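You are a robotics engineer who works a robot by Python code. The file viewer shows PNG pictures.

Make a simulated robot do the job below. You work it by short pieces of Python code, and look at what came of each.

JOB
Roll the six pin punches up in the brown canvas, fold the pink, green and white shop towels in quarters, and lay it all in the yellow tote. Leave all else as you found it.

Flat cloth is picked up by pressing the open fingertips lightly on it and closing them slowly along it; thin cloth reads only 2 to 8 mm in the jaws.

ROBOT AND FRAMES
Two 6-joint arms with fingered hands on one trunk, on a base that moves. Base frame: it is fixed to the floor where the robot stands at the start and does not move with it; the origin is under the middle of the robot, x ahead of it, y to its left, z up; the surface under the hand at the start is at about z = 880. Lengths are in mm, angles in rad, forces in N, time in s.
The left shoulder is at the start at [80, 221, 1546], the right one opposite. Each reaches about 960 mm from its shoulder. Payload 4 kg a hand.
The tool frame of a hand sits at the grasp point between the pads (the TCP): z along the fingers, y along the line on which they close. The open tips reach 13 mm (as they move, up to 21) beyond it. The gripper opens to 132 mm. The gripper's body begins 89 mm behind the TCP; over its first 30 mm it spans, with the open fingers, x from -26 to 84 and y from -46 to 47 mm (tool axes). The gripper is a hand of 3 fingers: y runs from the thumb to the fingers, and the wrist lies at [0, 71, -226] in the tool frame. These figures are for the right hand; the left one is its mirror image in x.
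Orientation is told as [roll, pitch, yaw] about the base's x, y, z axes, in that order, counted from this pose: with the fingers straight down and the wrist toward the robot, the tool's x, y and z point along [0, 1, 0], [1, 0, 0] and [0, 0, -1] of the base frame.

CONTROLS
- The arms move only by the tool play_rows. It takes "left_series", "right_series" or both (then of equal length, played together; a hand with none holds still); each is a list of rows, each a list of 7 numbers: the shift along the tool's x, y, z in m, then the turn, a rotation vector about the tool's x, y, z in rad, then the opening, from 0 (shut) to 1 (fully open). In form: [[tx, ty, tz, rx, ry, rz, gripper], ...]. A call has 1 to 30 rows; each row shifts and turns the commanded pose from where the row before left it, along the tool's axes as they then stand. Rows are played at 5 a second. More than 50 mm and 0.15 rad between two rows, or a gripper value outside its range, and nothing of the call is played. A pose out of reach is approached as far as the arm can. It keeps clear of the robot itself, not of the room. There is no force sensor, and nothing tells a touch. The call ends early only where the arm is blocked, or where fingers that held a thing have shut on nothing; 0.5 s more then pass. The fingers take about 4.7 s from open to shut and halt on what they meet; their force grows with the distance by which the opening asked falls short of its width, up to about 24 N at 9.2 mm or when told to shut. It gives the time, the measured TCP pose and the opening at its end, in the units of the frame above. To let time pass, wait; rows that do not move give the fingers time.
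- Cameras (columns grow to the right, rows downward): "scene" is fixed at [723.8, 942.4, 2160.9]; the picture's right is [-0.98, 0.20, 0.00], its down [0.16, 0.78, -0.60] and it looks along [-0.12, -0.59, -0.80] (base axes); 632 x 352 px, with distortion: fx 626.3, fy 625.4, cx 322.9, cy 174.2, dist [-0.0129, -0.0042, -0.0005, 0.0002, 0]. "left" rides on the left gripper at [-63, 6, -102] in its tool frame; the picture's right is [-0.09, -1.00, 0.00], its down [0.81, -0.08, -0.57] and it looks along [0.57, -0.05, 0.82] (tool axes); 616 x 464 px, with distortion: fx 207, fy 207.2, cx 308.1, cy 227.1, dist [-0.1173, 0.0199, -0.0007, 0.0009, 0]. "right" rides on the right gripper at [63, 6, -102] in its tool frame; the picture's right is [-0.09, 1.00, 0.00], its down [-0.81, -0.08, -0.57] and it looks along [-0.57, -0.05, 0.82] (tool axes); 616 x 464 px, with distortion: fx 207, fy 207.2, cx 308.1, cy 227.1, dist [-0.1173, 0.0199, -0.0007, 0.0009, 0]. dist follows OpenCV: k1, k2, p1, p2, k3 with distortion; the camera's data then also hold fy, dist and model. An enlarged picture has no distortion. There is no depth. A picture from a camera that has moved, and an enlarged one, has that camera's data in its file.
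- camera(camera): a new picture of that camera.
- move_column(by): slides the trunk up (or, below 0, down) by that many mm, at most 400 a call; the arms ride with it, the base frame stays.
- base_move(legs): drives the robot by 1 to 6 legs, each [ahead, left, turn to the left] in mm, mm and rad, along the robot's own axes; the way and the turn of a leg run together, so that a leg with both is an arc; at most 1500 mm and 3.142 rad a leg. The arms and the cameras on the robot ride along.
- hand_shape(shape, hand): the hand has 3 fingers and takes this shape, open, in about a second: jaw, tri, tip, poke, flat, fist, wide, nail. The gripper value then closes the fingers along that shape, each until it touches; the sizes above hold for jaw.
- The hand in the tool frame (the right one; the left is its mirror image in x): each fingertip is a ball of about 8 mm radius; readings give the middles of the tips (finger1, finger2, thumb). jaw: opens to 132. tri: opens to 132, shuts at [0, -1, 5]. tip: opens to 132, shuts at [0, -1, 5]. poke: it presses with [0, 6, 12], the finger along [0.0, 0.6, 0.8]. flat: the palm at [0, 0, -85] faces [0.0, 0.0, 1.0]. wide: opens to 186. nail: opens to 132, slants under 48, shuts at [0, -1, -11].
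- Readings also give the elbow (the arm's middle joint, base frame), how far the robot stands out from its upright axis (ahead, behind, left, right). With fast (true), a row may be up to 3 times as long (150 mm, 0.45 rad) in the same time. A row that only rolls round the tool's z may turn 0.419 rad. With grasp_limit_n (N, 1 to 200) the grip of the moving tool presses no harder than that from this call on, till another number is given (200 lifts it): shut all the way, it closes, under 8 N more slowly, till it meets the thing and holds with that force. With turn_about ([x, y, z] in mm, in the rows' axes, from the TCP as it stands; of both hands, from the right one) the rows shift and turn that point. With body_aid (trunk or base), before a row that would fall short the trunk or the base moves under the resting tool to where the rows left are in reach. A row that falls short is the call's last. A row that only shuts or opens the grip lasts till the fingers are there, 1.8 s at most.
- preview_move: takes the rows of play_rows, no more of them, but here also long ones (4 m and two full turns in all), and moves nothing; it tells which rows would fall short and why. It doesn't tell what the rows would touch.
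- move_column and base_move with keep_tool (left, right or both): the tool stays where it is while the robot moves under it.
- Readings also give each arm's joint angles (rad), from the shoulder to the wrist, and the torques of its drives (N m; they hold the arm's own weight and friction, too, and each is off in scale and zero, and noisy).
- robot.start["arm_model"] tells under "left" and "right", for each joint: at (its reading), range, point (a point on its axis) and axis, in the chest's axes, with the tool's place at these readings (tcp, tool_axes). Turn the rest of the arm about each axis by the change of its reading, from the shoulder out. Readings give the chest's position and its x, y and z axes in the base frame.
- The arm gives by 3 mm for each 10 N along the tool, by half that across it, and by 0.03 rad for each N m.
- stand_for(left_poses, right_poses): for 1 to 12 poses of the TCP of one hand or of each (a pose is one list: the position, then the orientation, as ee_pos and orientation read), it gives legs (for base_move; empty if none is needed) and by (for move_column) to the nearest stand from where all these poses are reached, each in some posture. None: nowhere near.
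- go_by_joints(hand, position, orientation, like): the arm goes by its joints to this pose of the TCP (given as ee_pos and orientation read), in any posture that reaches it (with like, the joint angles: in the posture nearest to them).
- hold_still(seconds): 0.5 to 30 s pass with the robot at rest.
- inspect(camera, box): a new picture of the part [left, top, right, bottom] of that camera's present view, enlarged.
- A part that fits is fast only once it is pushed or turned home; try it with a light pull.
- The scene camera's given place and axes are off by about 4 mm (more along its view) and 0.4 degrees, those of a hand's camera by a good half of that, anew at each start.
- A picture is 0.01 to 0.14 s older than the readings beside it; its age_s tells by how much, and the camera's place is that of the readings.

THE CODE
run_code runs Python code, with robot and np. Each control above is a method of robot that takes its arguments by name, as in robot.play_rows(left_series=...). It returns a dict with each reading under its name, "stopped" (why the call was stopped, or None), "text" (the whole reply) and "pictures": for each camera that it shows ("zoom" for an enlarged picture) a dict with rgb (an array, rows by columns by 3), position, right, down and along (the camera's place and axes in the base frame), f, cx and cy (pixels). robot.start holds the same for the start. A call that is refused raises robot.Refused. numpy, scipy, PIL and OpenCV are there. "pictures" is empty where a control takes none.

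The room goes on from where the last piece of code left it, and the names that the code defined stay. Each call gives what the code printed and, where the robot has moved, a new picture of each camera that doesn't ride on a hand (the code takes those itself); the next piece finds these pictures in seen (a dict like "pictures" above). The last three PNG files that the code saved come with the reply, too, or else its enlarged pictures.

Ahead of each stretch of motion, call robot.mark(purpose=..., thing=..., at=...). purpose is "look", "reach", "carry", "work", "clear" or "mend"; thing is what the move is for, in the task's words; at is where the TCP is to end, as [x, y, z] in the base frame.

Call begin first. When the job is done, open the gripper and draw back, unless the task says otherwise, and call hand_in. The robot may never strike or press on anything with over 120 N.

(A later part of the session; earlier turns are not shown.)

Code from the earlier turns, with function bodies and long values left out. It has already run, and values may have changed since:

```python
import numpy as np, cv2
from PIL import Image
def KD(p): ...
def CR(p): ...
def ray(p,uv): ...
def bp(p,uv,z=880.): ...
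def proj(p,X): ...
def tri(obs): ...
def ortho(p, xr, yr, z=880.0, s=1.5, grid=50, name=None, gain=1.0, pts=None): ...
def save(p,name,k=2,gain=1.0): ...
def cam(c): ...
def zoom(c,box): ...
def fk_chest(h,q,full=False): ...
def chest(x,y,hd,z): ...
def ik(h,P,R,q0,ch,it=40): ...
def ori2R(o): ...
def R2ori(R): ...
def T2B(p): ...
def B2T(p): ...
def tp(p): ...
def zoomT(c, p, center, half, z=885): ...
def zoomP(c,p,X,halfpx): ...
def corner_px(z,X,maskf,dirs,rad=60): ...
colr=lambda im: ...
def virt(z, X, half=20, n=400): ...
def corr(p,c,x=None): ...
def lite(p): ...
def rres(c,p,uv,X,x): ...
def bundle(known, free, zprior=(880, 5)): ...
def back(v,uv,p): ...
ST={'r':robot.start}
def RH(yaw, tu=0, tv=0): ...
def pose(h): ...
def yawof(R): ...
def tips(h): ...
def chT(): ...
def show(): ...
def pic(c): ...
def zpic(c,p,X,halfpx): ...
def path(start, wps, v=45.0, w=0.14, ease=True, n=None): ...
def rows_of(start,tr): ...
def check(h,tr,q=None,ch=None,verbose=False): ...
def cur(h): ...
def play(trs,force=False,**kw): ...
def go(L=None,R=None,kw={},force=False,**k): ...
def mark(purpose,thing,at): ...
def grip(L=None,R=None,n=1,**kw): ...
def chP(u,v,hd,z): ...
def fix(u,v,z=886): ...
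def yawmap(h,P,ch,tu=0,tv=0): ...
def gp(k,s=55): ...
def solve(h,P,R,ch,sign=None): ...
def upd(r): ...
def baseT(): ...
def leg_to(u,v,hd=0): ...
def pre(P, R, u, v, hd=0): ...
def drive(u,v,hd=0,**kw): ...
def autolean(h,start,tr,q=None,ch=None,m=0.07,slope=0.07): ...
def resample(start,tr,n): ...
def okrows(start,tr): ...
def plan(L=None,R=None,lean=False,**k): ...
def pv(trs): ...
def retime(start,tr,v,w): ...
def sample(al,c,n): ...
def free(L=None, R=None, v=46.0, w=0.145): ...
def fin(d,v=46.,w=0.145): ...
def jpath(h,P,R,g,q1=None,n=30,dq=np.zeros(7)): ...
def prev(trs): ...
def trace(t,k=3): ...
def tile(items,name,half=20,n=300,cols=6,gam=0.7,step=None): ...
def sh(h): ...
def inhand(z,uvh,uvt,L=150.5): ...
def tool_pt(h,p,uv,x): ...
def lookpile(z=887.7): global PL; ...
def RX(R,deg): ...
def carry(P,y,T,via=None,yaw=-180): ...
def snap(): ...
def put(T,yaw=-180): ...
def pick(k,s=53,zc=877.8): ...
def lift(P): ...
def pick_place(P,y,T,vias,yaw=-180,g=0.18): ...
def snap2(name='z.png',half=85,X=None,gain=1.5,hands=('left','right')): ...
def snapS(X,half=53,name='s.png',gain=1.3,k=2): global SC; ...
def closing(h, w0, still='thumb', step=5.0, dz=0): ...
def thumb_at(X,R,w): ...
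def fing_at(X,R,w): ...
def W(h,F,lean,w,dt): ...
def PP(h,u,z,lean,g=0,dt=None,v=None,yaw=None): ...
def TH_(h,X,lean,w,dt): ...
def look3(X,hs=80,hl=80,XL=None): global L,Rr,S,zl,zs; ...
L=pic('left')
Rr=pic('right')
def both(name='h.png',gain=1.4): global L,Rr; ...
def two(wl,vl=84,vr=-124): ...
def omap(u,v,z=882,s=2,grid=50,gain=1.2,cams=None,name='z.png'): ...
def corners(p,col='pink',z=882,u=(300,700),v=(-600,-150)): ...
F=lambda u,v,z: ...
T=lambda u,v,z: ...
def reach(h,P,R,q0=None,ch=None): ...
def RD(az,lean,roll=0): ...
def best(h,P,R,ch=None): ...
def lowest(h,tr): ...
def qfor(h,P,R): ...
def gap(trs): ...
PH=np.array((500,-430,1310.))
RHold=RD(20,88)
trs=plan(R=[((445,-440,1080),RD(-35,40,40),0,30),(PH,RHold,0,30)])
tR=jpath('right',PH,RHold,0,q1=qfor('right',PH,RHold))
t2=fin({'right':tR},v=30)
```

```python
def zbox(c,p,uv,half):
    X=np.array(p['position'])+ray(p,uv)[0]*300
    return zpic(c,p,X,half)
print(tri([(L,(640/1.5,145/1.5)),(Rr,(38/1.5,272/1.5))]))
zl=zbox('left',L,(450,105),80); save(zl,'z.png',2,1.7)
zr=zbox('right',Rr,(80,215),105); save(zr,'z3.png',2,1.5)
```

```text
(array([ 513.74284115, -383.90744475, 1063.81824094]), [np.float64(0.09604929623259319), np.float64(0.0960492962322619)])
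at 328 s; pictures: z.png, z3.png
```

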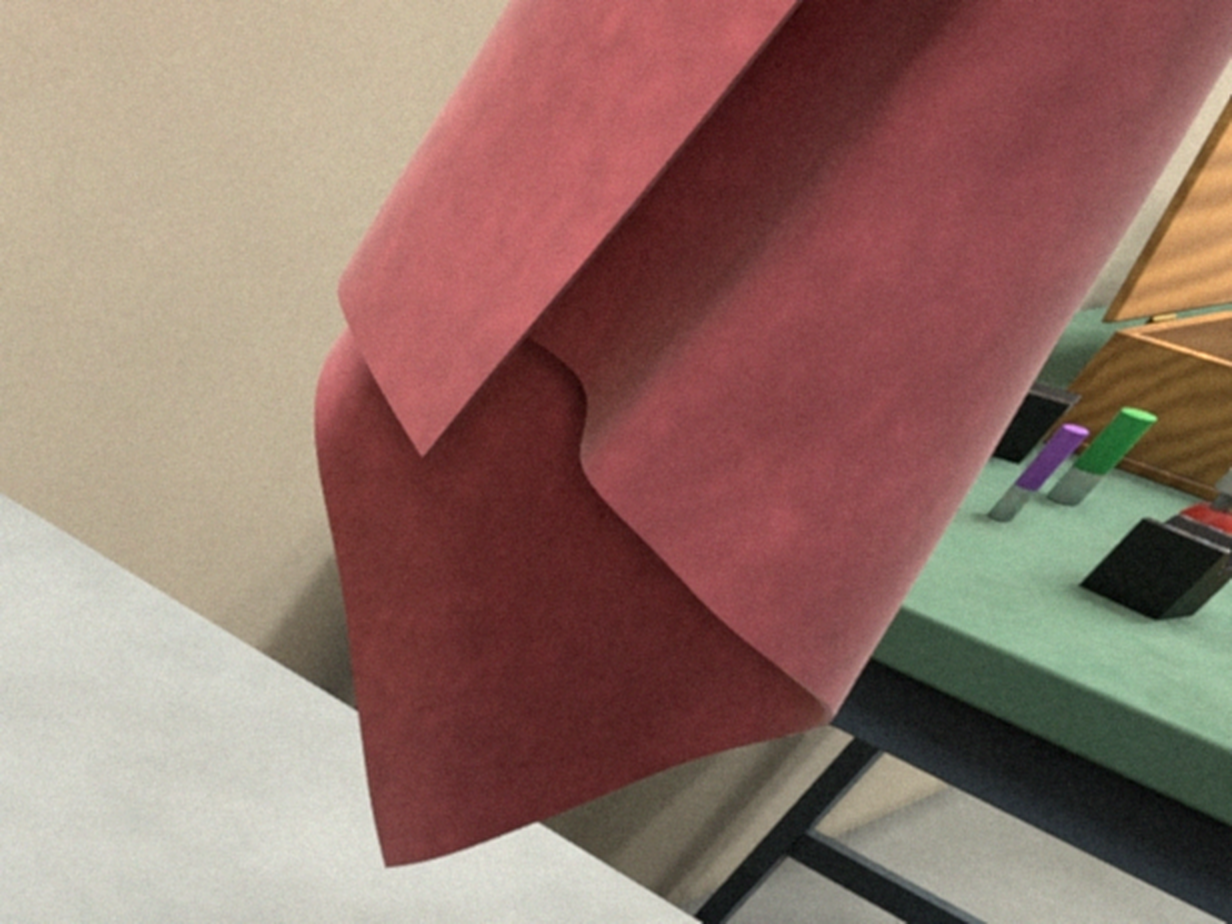

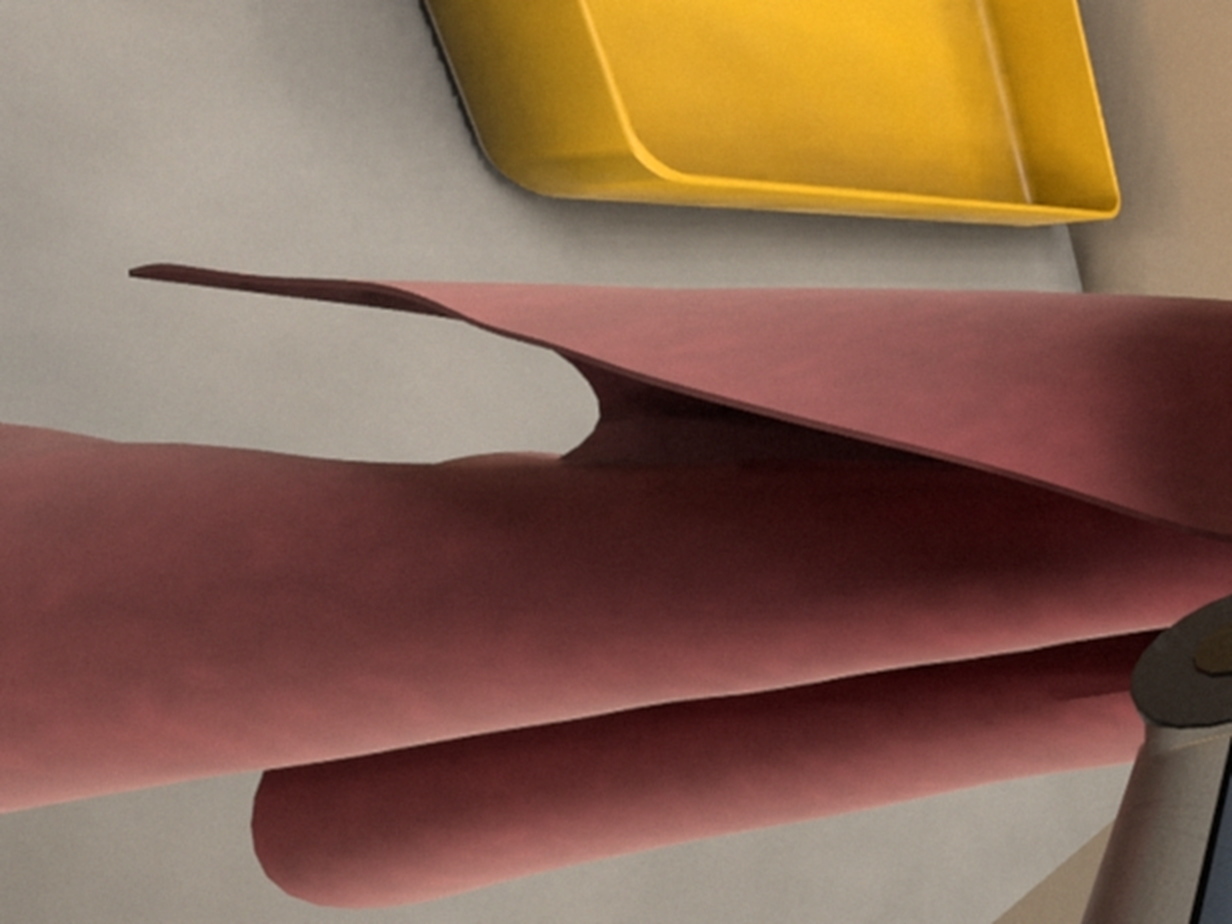

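```python
C,res=tri([(zl,(422/2,456/2)),(zr,(129/2,272/2))]); print(C.round(1),res)
def epi(pA,uvA,pB,pts):
    # 3D point on A's ray that lies nearest to the polyline pts of picture B
    d=ray(pA,uvA)[0]; o=np.array(pA['position']); t=np.arange(60,900,0.5); X=o+t[:,None]*d; u=proj(pB,X)
    pts=np.array(pts,float); seg=np.concatenate([np.linspace(a,b,60) for a,b in zip(pts[:-1],pts[1:])])
    D=np.linalg.norm(u[:,None]-seg[None],axis=2).min(1); i=D.argmin(); return X[i].round(1),D[i].round(1)
edge=np.array([(129,274),(440,316),(555,348),(1232,535)])/2
for uv in [(500,372),(600,250),(790,10)]: print('long',epi(zl,np.array(uv)/2,zr,edge))
side=np.array([(129,272),(160,265),(380,283),(440,305),(555,350),(598,410)])/2
for uv in [(380,375),(340,295)]: print('side',epi(zl,np.array(uv)/2,zr,side))
print(zl['position'],zr['position'])
```

```text
[ 512.3 -383.1 1064.9] [np.float64(0.31244522946129727), np.float64(0.3124452294613705)]
long (array([ 507.3, -384.6, 1077.8]), np.float64(1.1))
long (array([ 503.5, -387. , 1093.7]), np.float64(1.3))
long (array([ 498.2, -390.9, 1119.1]), np.float64(0.3))
side (array([ 526.7, -384.2, 1071.8]), np.float64(0.6))
side (array([ 548.6, -395.9, 1076.5]), np.float64(0.2))
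[ 375.99770992 -145.5793468  1134.17804755] [ 375.41568501 -403.09284319 1321.67555516]
at 328 s; pictures: none, as the robot has not moved
```

```python
for uv,z in [((300,452),1065),((440,462),1090),((0,425),1030),((0,808),1030),((300,765),1090)]: print(bp(zr,np.array(uv)/2,z).round(0))
RA=RD(-8,92,-90); g=32/132
G=np.array((522.5,-388,1086.5)); A=G-4*RA[:,2]+4*RA[:,1]
trs=free(L=[((430,-300,1070),RD(-18,84,-90),g),(A-62*RA[:,2],RA,g)])
print(len(trs['left']),check('left',trs['left']),prev(trs))
mark('mend','pink shop towel',A)
play(trs); sh('left')
both(); zl=zpic('left',L,G,70); save(zl,'z.png',2,1.6); zr=zbox('right',Rr,(80,215),105); save(zr,'z3.png',2,1.5)
```

```text
[ 521. -414. 1065.]
[ 522. -417. 1090.]
[ 511. -405. 1030.]
[ 493. -465. 1030.]
[ 492. -460. 1090.]
5 {'err': np.float64(0.0), 'jump': np.float64(0.41), 'margin': np.float64(0.5), 'q': array([-0.56, -0.32,  0.  ,  1.63,  2.32, -0.4 , -0.81])} True
left [ 455.9 -374.9 1085.6] cmd z 1084.2 w 32.2 tips z [1097.5 1073.5 1085.4] tq 3.19 6.65
at 332 s; pictures: scene, h.png, z.png, z3.png
```

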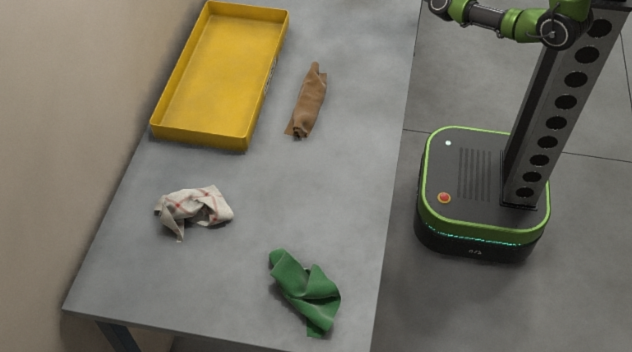

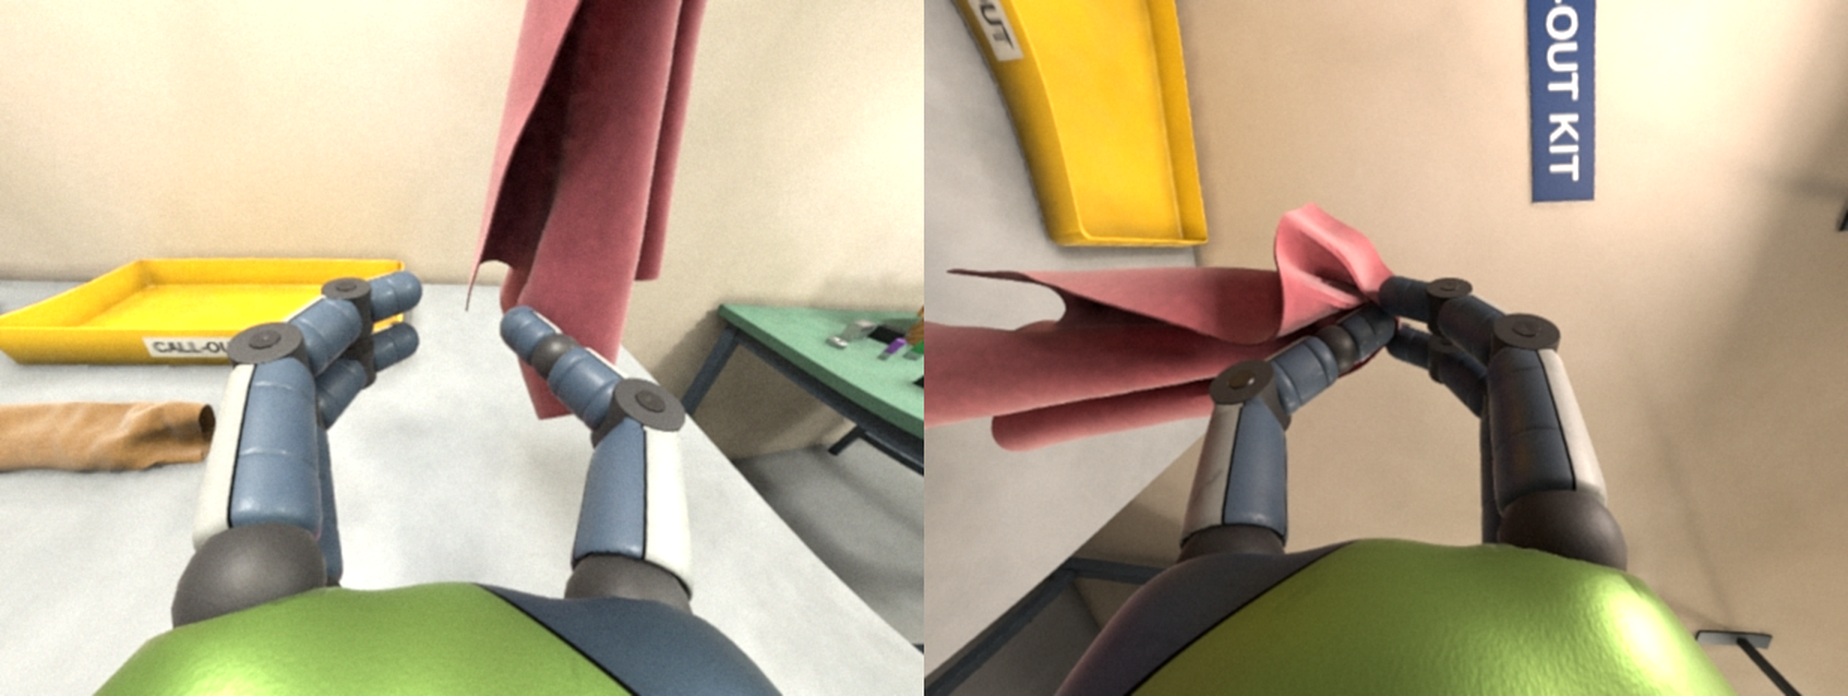

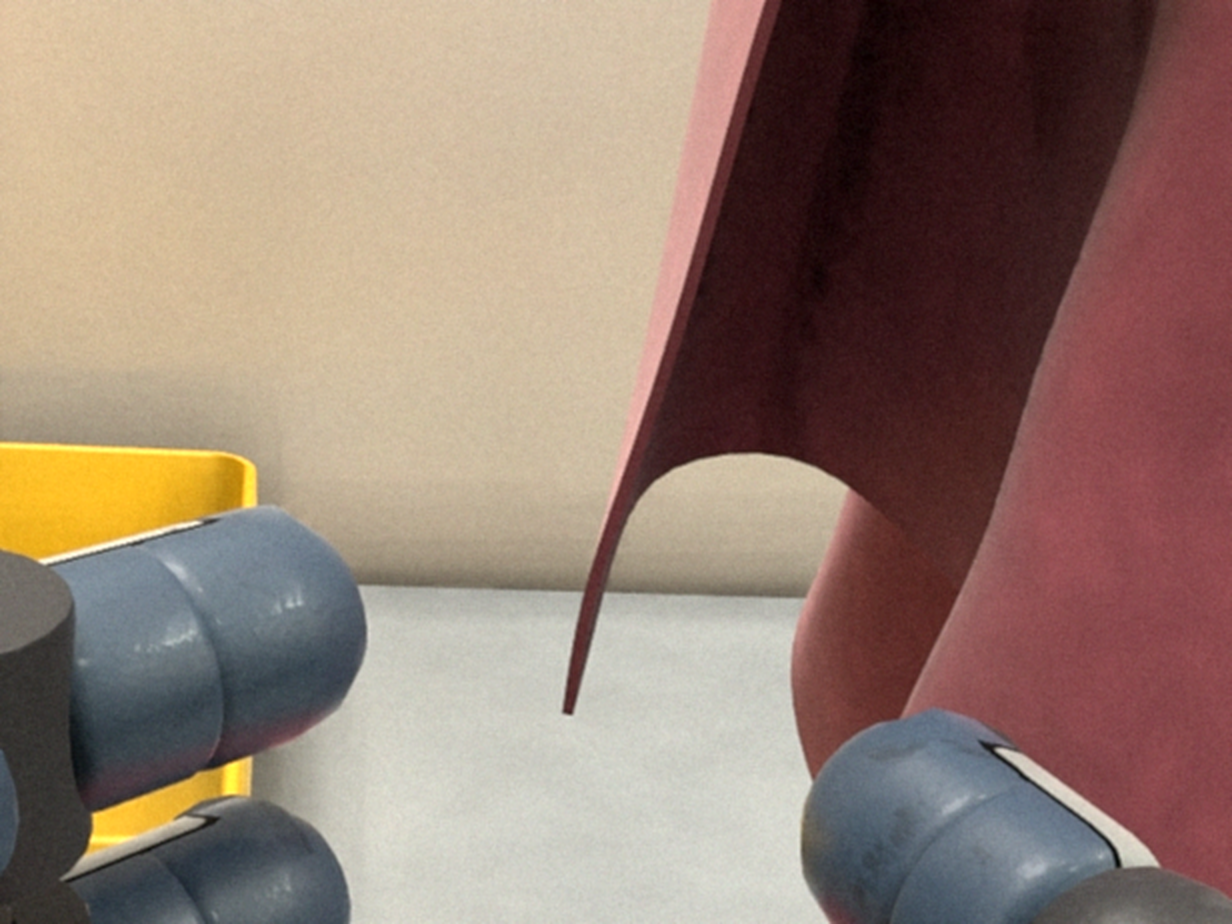

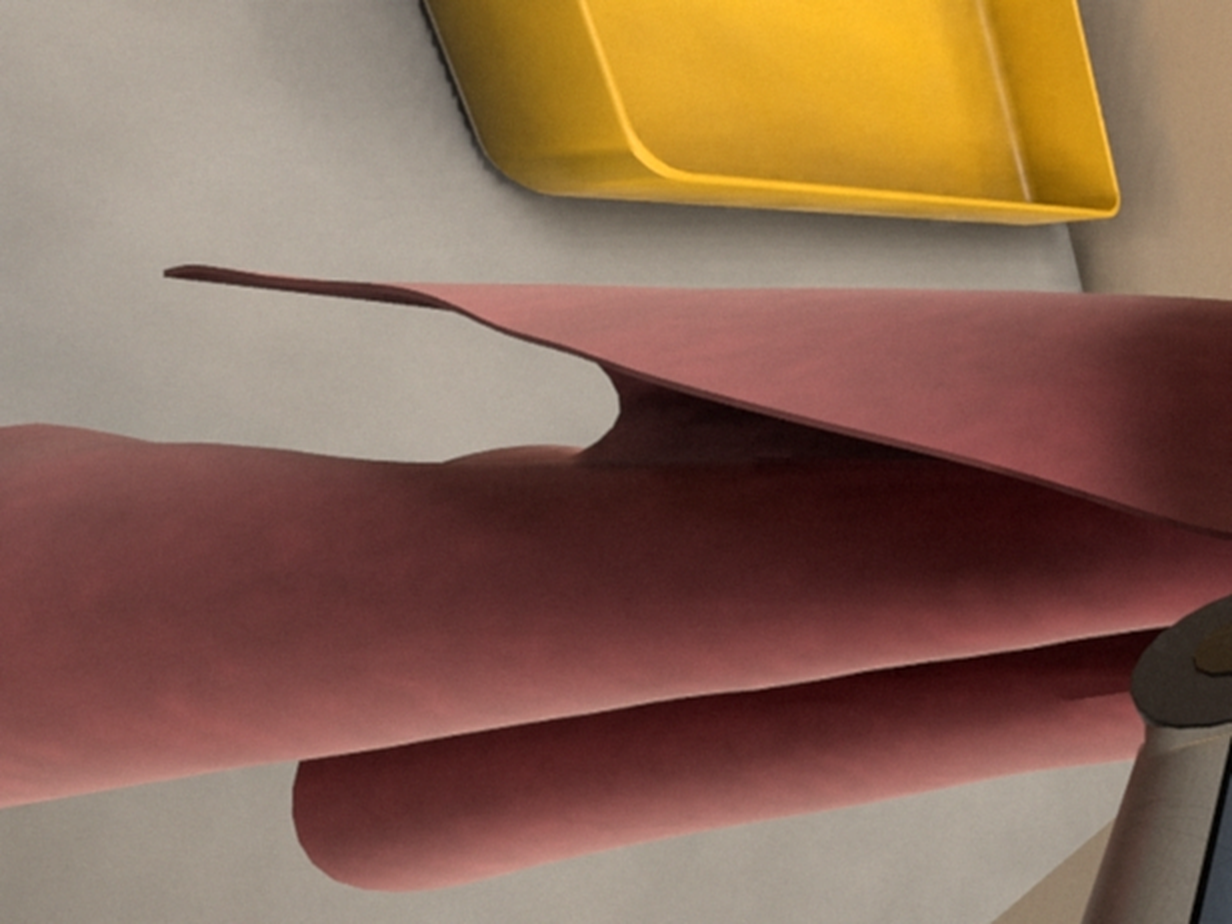

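```python
A2=G-4*RA[:,2]+np.array([1,1,-1.5])
trs=plan(L=[(A+[1,0,-1.5],RA,g,-5),(A2,RA,0.0,-6),(None,None,0,-1)])
print(check('left',trs['left']))
play(trs); sh('left')
both(); zl=zpic('left',L,G,70); save(zl,'z.png',2,1.6)
```

```text
{'err': np.float64(0.0), 'jump': np.float64(0.11), 'margin': np.float64(0.61), 'q': array([-0.49, -0.16,  0.  ,  1.51,  2.16, -0.44, -0.64])}
left [ 518.6 -386.3 1086. ] cmd z 1084.9 w 6.2 tips z [1098.9 1073.9 1086.1] tq 5.31 6.97
at 339 s; pictures: scene, h.png, z.png
```

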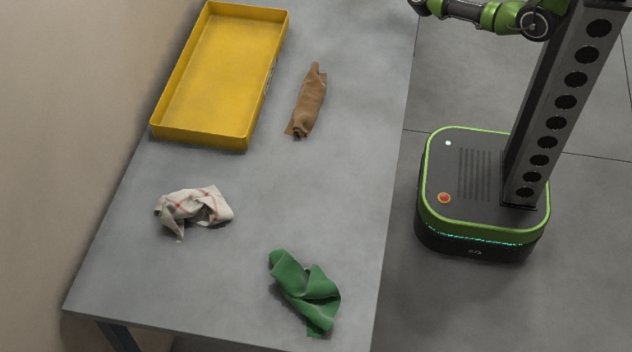

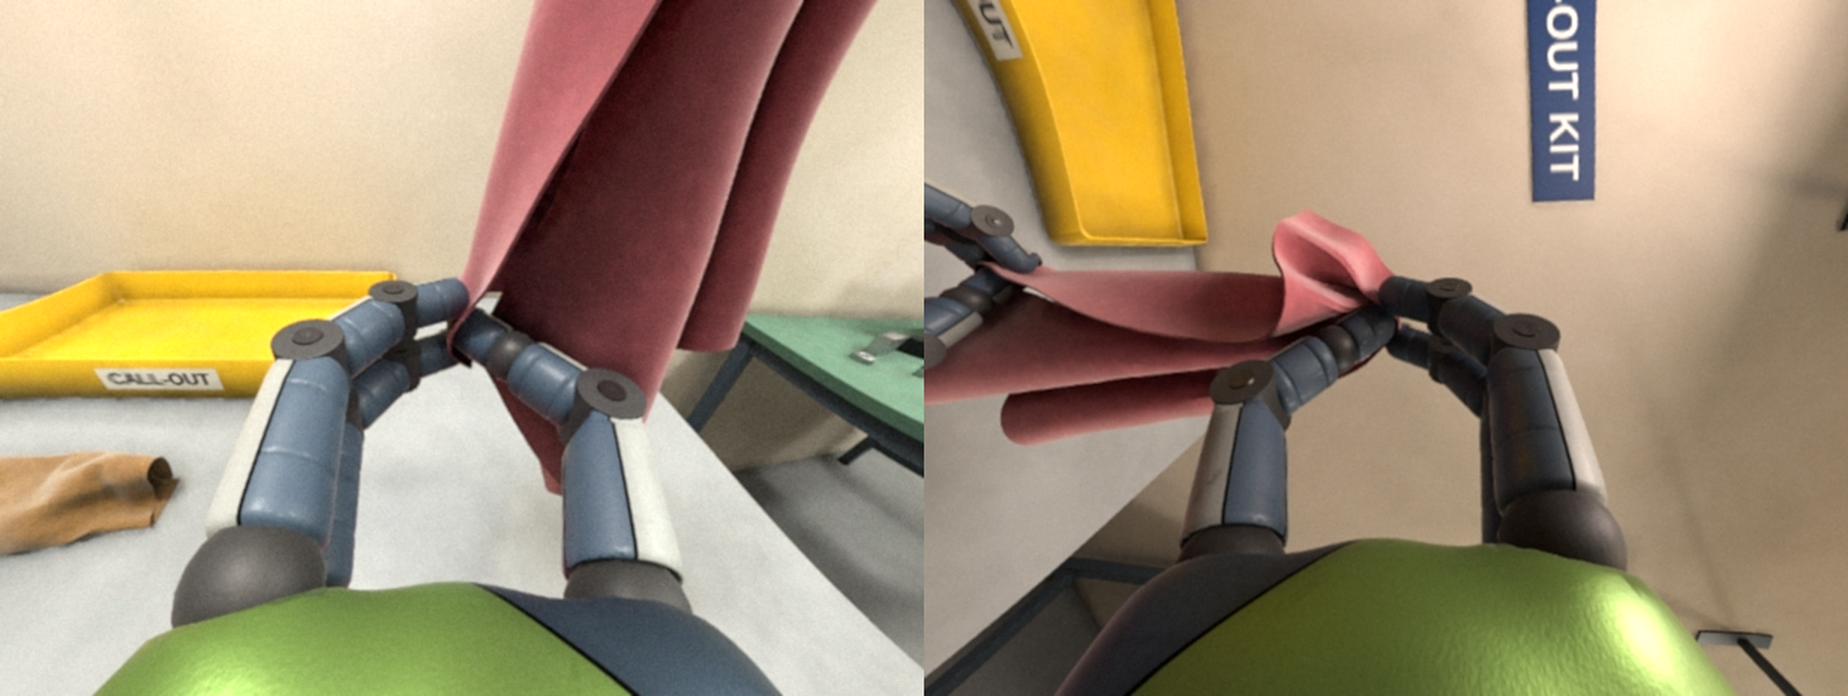

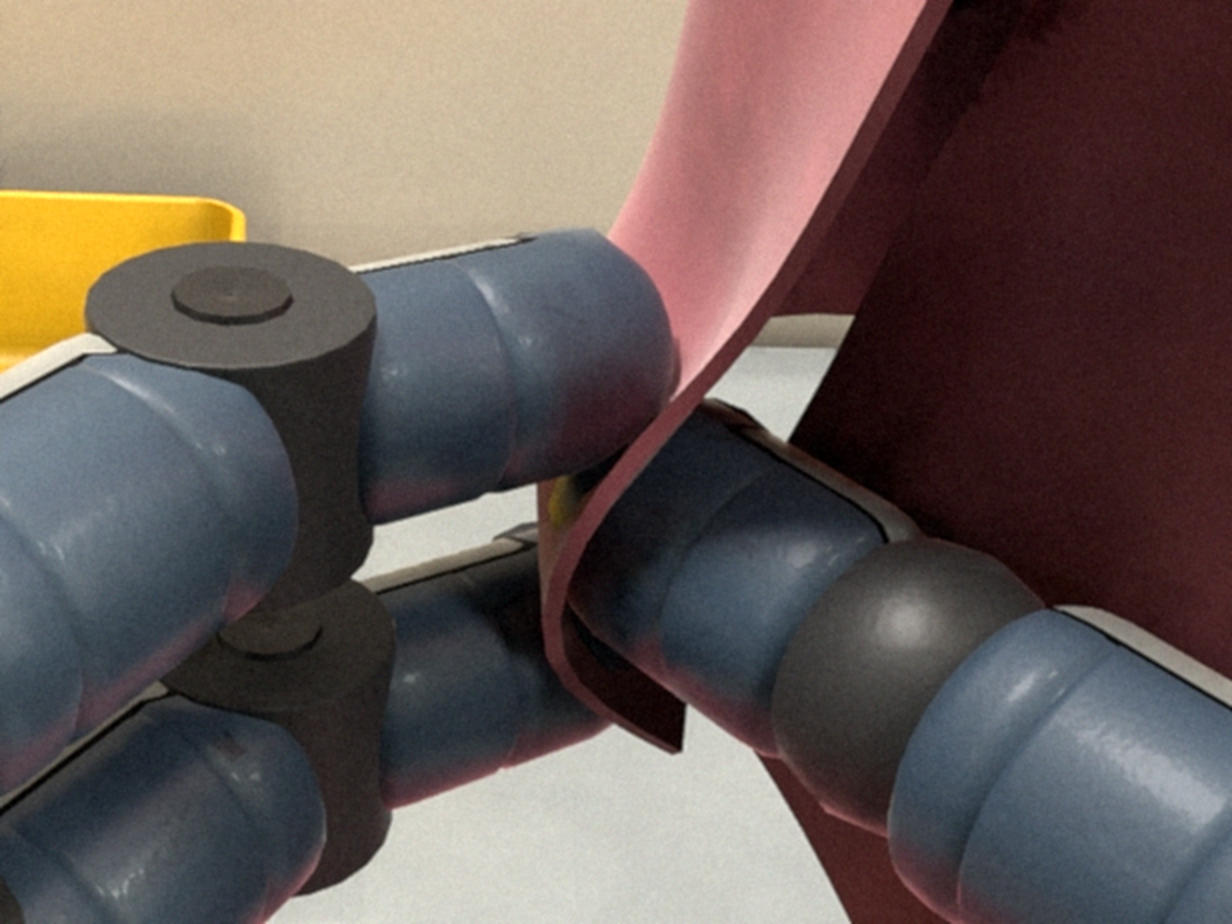

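```python
trs=plan(L=[((525,-280,1160),RD(-12,90,-55),0,-6),((525,-265,1312),RD(-15,90,0),0,-7),(None,None,0,-3)],
         R=[((505,-470,1255),RD(18,86,0),0,-6),((505,-430,1150),RD(22,84,10),0,-7),((490,-440,1138),RD(24,84,15),0.16,-3)])
for h in trs: print(len(trs[h]),check(h,trs[h]))
print(gap(trs),max(np.linalg.norm(a[0]-b[0]) for a,b in zip(trs['left'][:13],trs['right'][:13])),prev(trs))
```

```text
16 {'err': np.float64(0.0), 'jump': np.float64(0.33), 'margin': np.float64(0.16), 'q': array([-0.23, -0.13,  0.  ,  2.4 ,  0.04, -1.4 , -0.04])}
16 {'err': np.float64(0.0), 'jump': np.float64(0.05), 'margin': np.float64(0.12), 'q': array([-0.16, -0.32,  0.  ,  2.09,  0.39, -1.07, -0.18])}
89 232.09696249628084 True
at 339 s; pictures: scene
```

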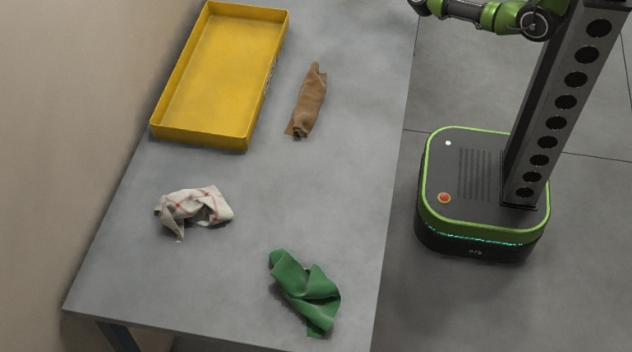

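```python
ext=path(trs['right'][-1],[((420,-440,1060),RD(30,86,90),0.26,-10)])
trs2={'right':trs['right']+ext,'left':trs['left']+[trs['left'][-1]]*len(ext)}
print(check('right',trs2['right']),okrows(cur('right'),trs2['right']))
mark('mend','pink shop towel',(525,-265,1312))
r=play(trs2); sh('left'); sh('right')
both(); snapS((525,-280,1000),70)
```

```text
{'err': np.float64(0.0), 'jump': np.float64(0.13), 'margin': np.float64(0.12), 'q': array([ 0.12, -0.37,  0.  ,  1.67,  1.58, -1.33, -0.22])} True
left [ 522.9 -266.7 1313.7] cmd z 1312.0 w 4.8 tips z [1318.7 1318.4 1308.8] tq 5.42 6.38 
right [ 419.7 -437.2 1061.1] cmd z 1060.0 w 33.0 tips z [1072.6 1048.1 1061.5] tq -0.47 6.68
at 346 s; pictures: scene, h.png, s.png
```

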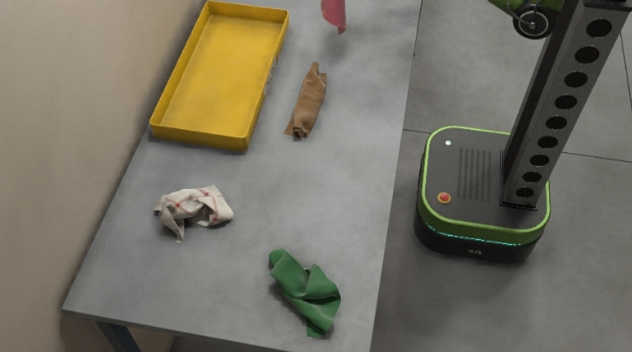

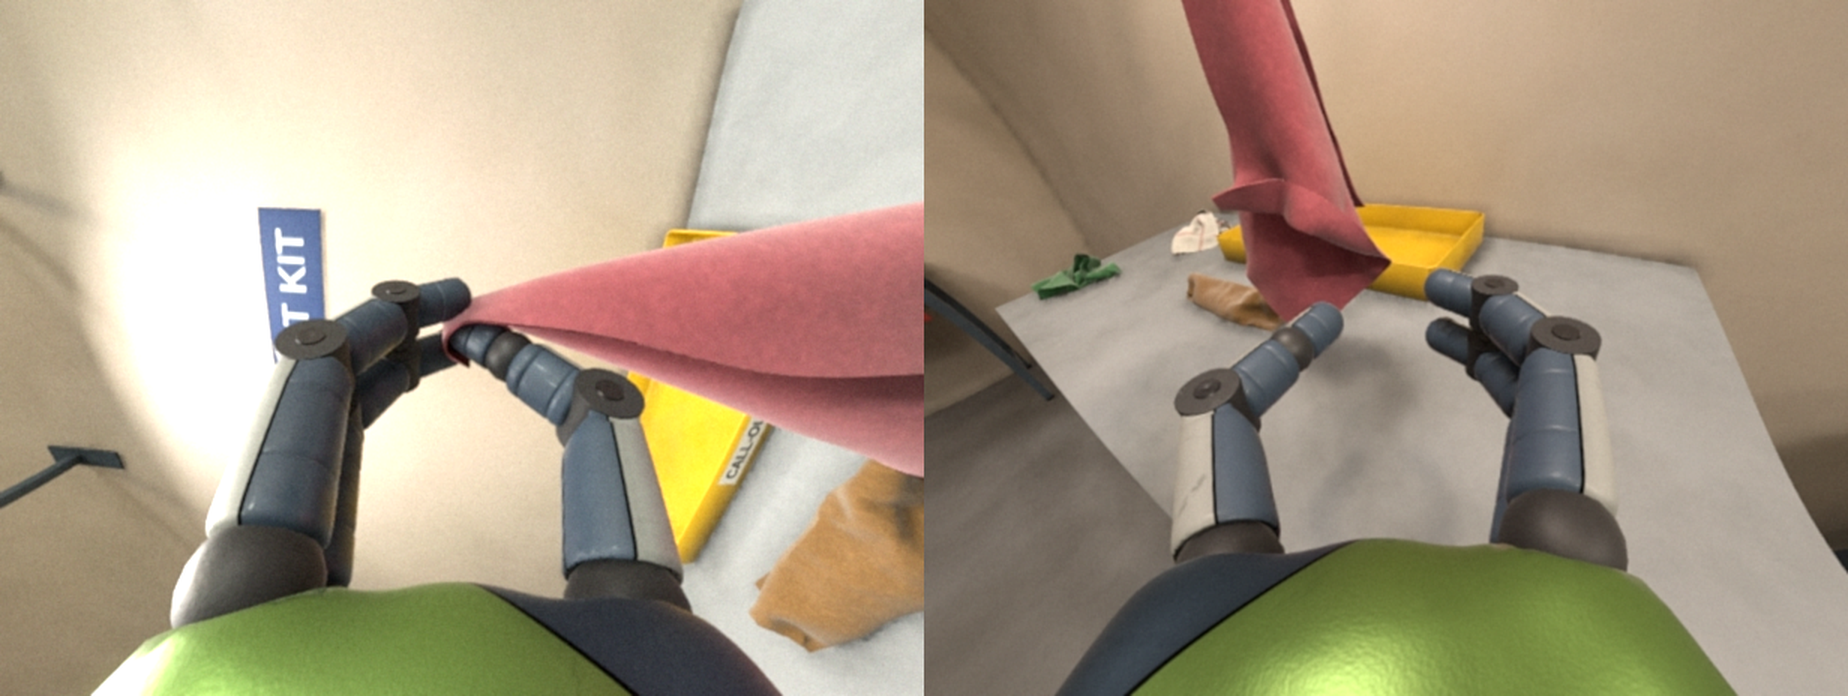

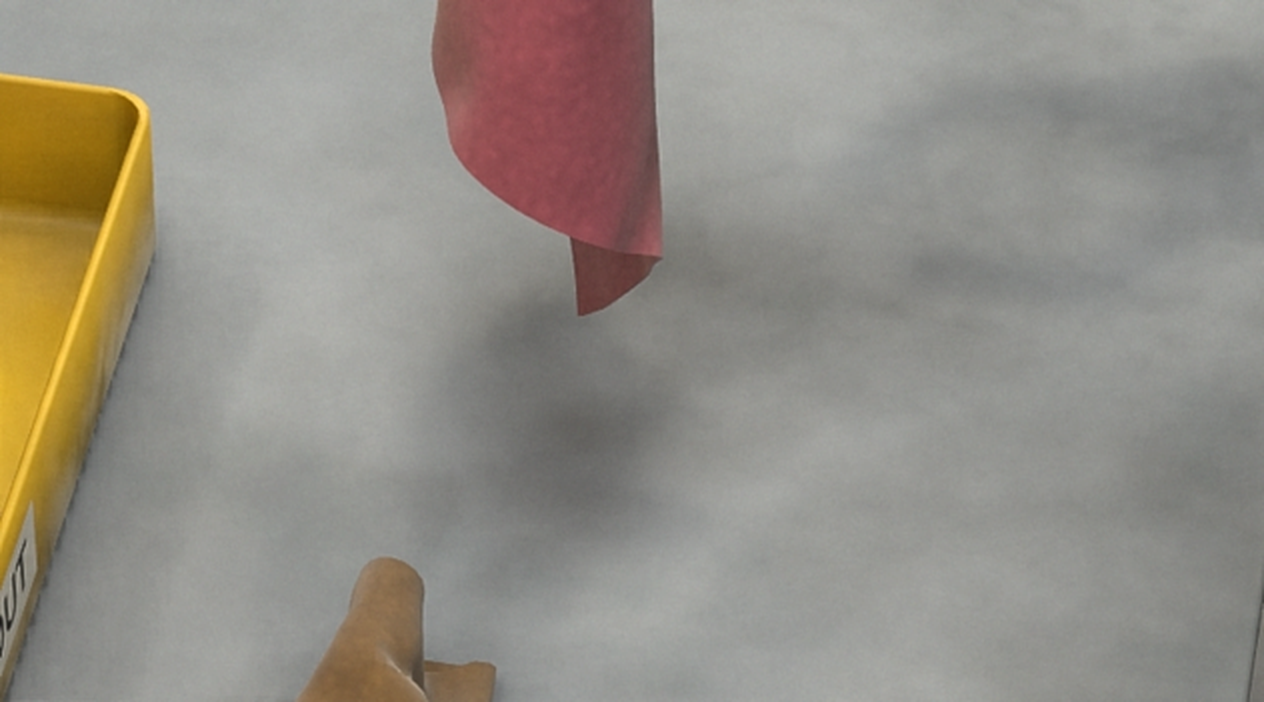

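```python
Rr=pic('right'); zr=zbox('right',Rr,(245,140),75); save(zr,'z.png',2,1.7)
L=pic('left'); print(proj(L,(510,-290,1030)))
```

```text
[837.13846782 219.39296048]
at 349 s; pictures: z.png
```

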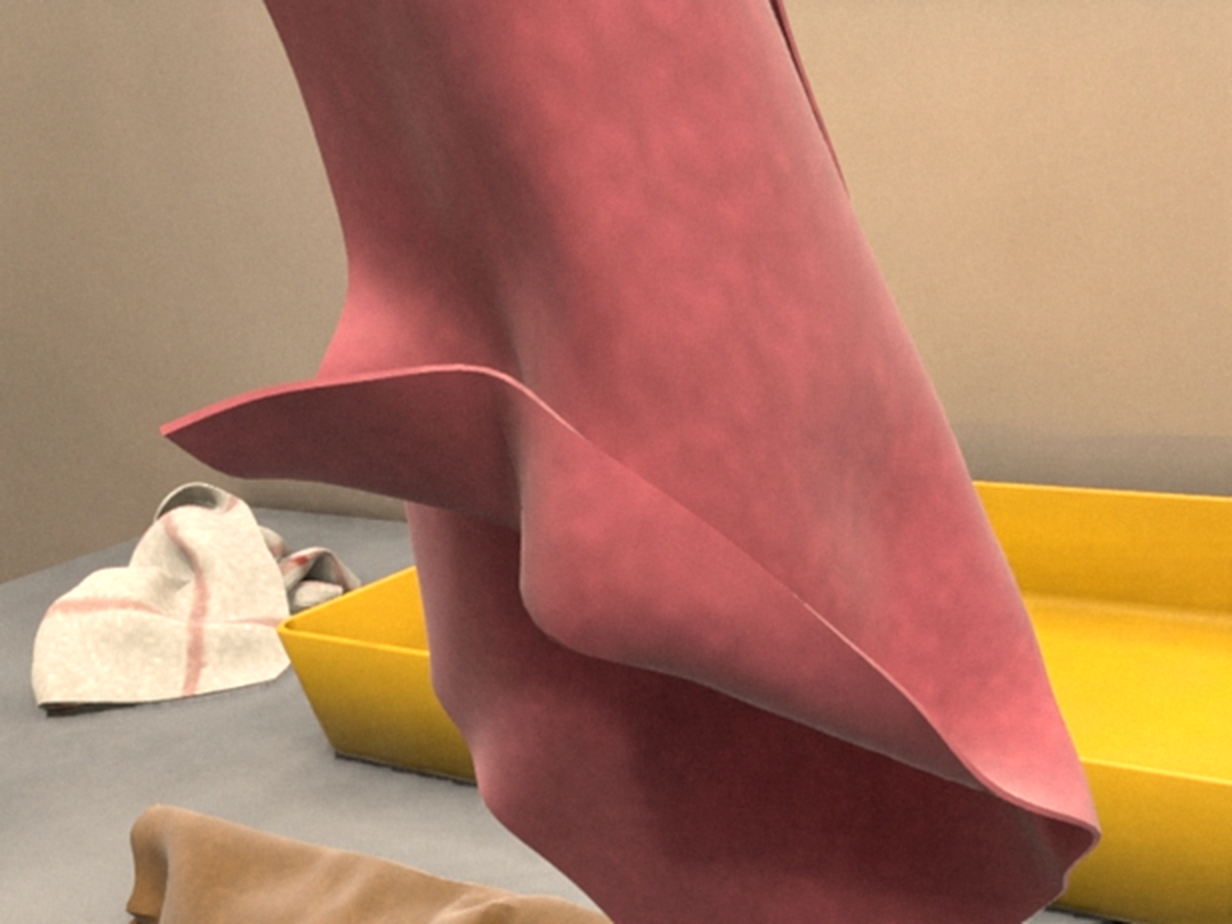

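```python
zr1=zr; o=np.array(zr1['position']); print(o.round(0))
for uv in [(160,432),(460,367),(545,630),(1100,830),(350,270)]:
    d=ray(zr1,np.array(uv)/2)[0]; print(uv,[tuple((o+d*t).round(0).astype(int).tolist()) for t in(200,230,260,290)])
S=pic('scene'); zs=zpic('scene',S,(525,-280,1000),70)
print(bp(zs,(582/2,316/2),940),bp(zs,(661/2,258/2),1000))
```

```text
[ 334. -496. 1136.]
(160, 432) [(427, -322, 1106), (441, -295, 1102), (455, -269, 1097), (469, -243, 1093)]
(460, 367) [(453, -338, 1107), (471, -315, 1102), (489, -291, 1098), (507, -267, 1094)]
(545, 630) [(449, -343, 1079), (466, -320, 1070), (484, -297, 1062), (501, -274, 1053)]
(1100, 830) [(482, -397, 1045), (505, -383, 1032), (527, -368, 1018), (549, -353, 1005)]
(350, 270) [(448, -333, 1117), (465, -308, 1114), (482, -284, 1112), (499, -260, 1109)]
[ 536.65906031 -256.50715602  940.        ] [ 506.24318598 -218.75188324 1000.        ]
at 352 s; pictures: 709_zoom.png
```

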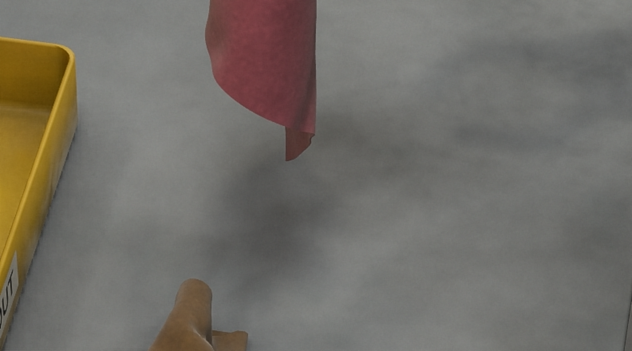

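```python
trs=free(R=[((365,-345,1100),RD(10,90,0),0.3)])
print(len(trs['right']),check('right',trs['right']),prev(trs))
mark('mend','pink shop towel',(440,-305,1103))
play(trs); sh('right')
both(); zr=zpic('right',Rr,(470,-310,1090),80); save(zr,'z.png',2,1.7)
```

```text
11 {'err': np.float64(0.0), 'jump': np.float64(0.39), 'margin': np.float64(0.52), 'q': array([-1.11, -0.41,  0.  ,  1.98, -0.76, -1.11,  1.13])} True
right [ 363.8 -342.7 1102.5] cmd z 1100.0 w 37.0 tips z [1129.4 1129.2 1074.6] tq 0.87 6.75
at 355 s; pictures: scene, h.png, z.png
```

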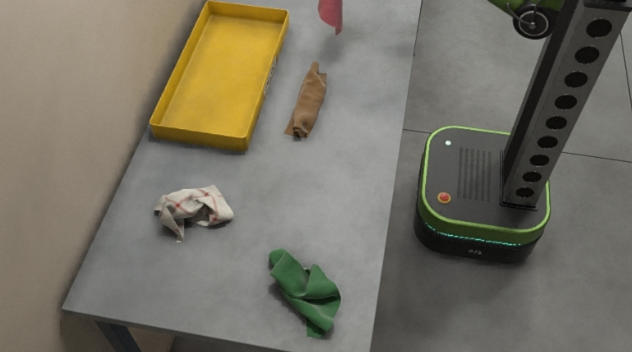

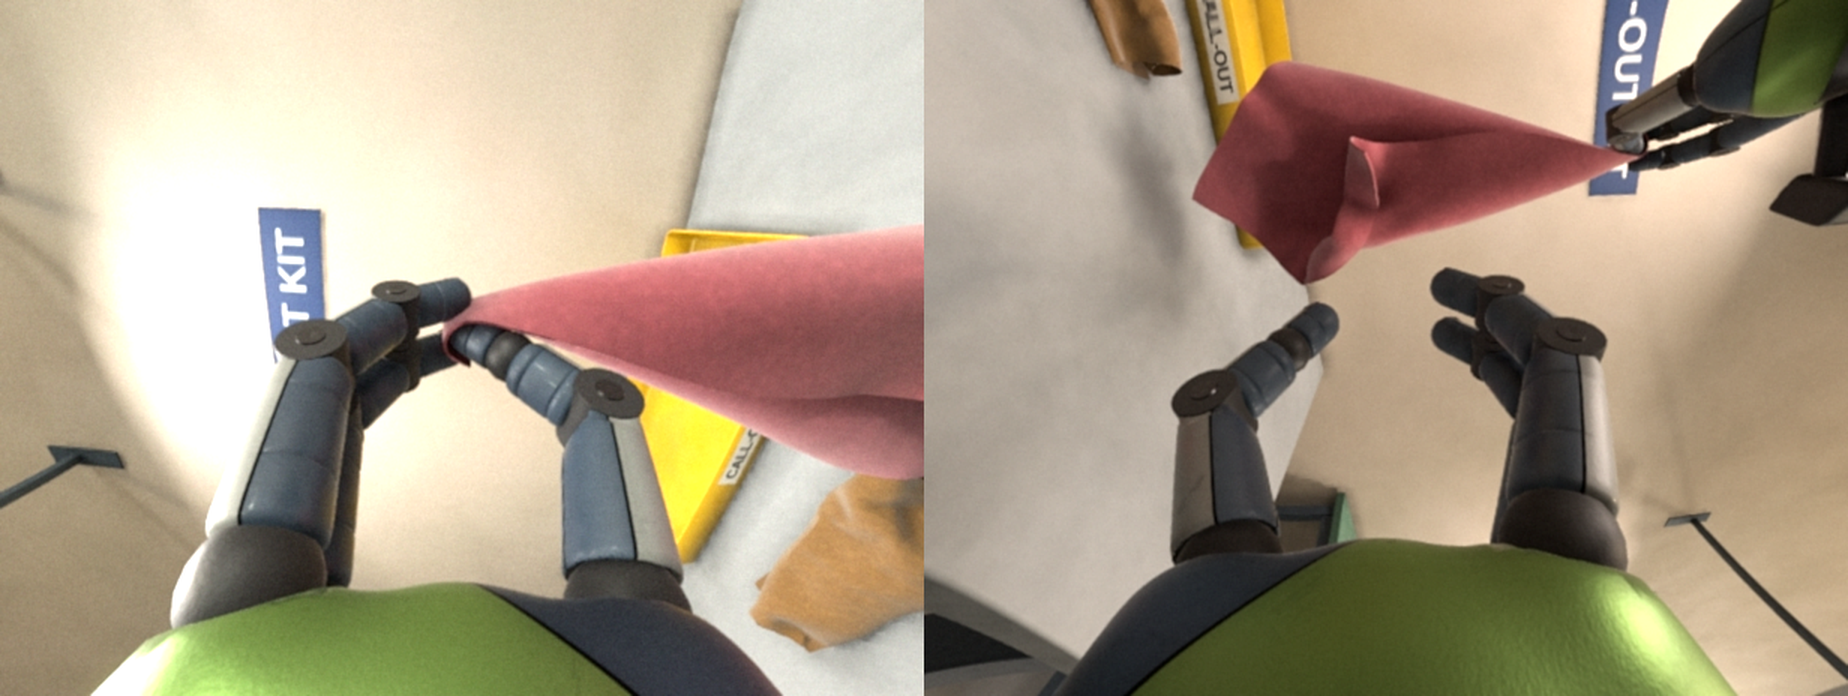

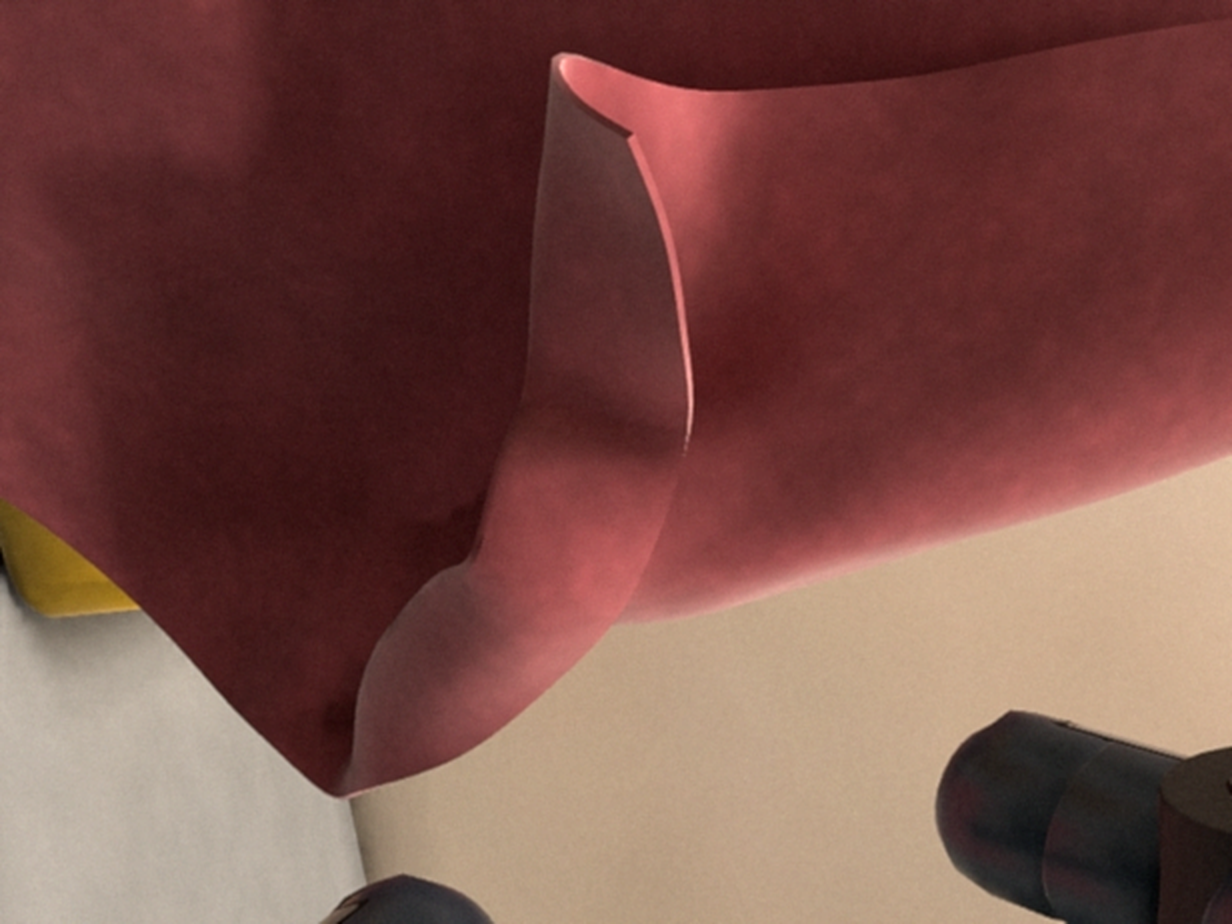

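```python
zr2=zr
C,res=tri([(zr1,(160/2,432/2)),(zr2,(633/2,135/2))]); print(C.round(1),np.round(res,1))
side=np.array([(633,135),(668,230),(690,380),(686,450),(665,540),(610,630),(480,745),(345,797)])/2
for uv in [(240,400),(330,378),(460,367),(520,388)]: print('side',uv,epi(zr1,np.array(uv)/2,zr2,side))
held=np.array([(633,135),(580,100),(560,58),(640,78),(710,91),(900,76),(1232,18)])/2
for uv in [(200,460),(230,475),(322,372),(350,270),(300,80)]: print('held',uv,epi(zr1,np.array(uv)/2,zr2,held))
ims=[]
for i in range(4):
    p=pic('right'); ims.append(p['rgb'][20:210,170:340]); print(ST['r']['time'],p.get('age_s'))
    import time; time.sleep(0.3)
Image.fromarray(np.clip(np.hstack(ims)*1.6,0,255).astype(np.uint8)).resize((680*2,380),Image.LANCZOS).save('z.png')
```

```text
[ 455.6 -267.5 1096.3] [0.5 0.5]
side (240, 400) (array([ 462.8, -277.4, 1099.4]), np.float64(3.2))
side (330, 378) (array([ 478. , -276.3, 1098.7]), np.float64(2.9))
side (460, 367) (array([ 487. , -293.8, 1098.5]), np.float64(0.2))
side (520, 388) (array([ 485.7, -306.7, 1096.3]), np.float64(0.3))
held (200, 460) (array([ 464.3, -258.3, 1090.5]), np.float64(0.3))
held (230, 475) (array([ 467.6, -258.5, 1087.4]), np.float64(0.1))
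held (322, 372) (array([ 489.9, -256.7, 1096.5]), np.float64(0.7))
held (350, 270) (array([ 501. , -257.1, 1108.5]), np.float64(0.7))
held (300, 80) (array([ 504. , -257.6, 1132.3]), np.float64(0.7))
354.9 0.041
354.9 0.041
354.9 0.041
354.9 0.041
at 355 s; pictures: z.png
```

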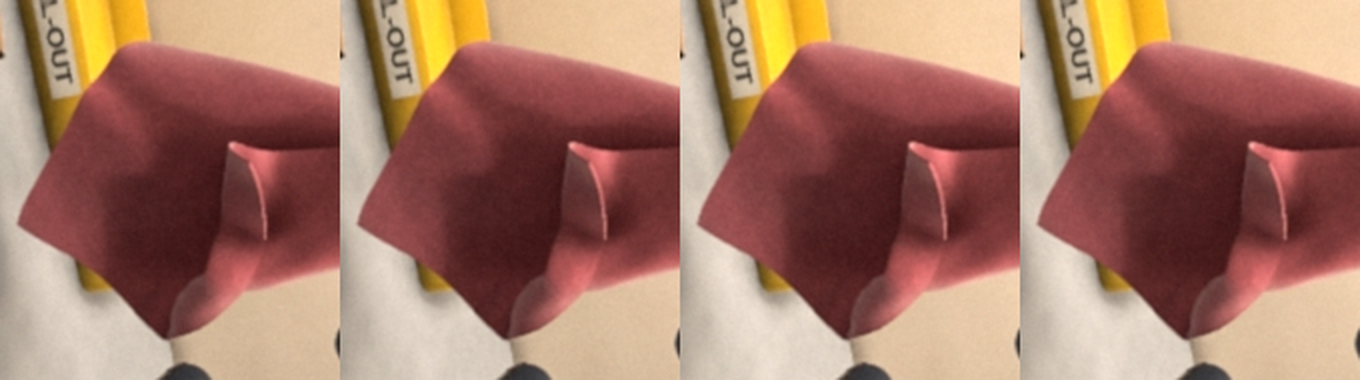

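```python
RB=RD(0,90,0); g=34/132
trs=free(R=[((426,-274,1093),RB,g)])
print(len(trs['right']),check('right',trs['right']),prev(trs))
mark('mend','pink shop towel',(476,-272,1095))
play(trs); sh('right')
both(); zr=zpic('right',Rr,(465,-270,1095),80); save(zr,'z.png',2,1.7)
```

```text
3 {'err': np.float64(0.0), 'jump': np.float64(0.12), 'margin': np.float64(0.67), 'q': array([-1.1 , -0.08,  0.  ,  1.68, -0.81, -1.25,  1.23])} True
right [ 424.3 -271.9 1095.4] cmd z 1093.0 w 33.3 tips z [1120.6 1119.6 1069. ] tq 7.49 7.3
at 358 s; pictures: scene, h.png, z.png
```

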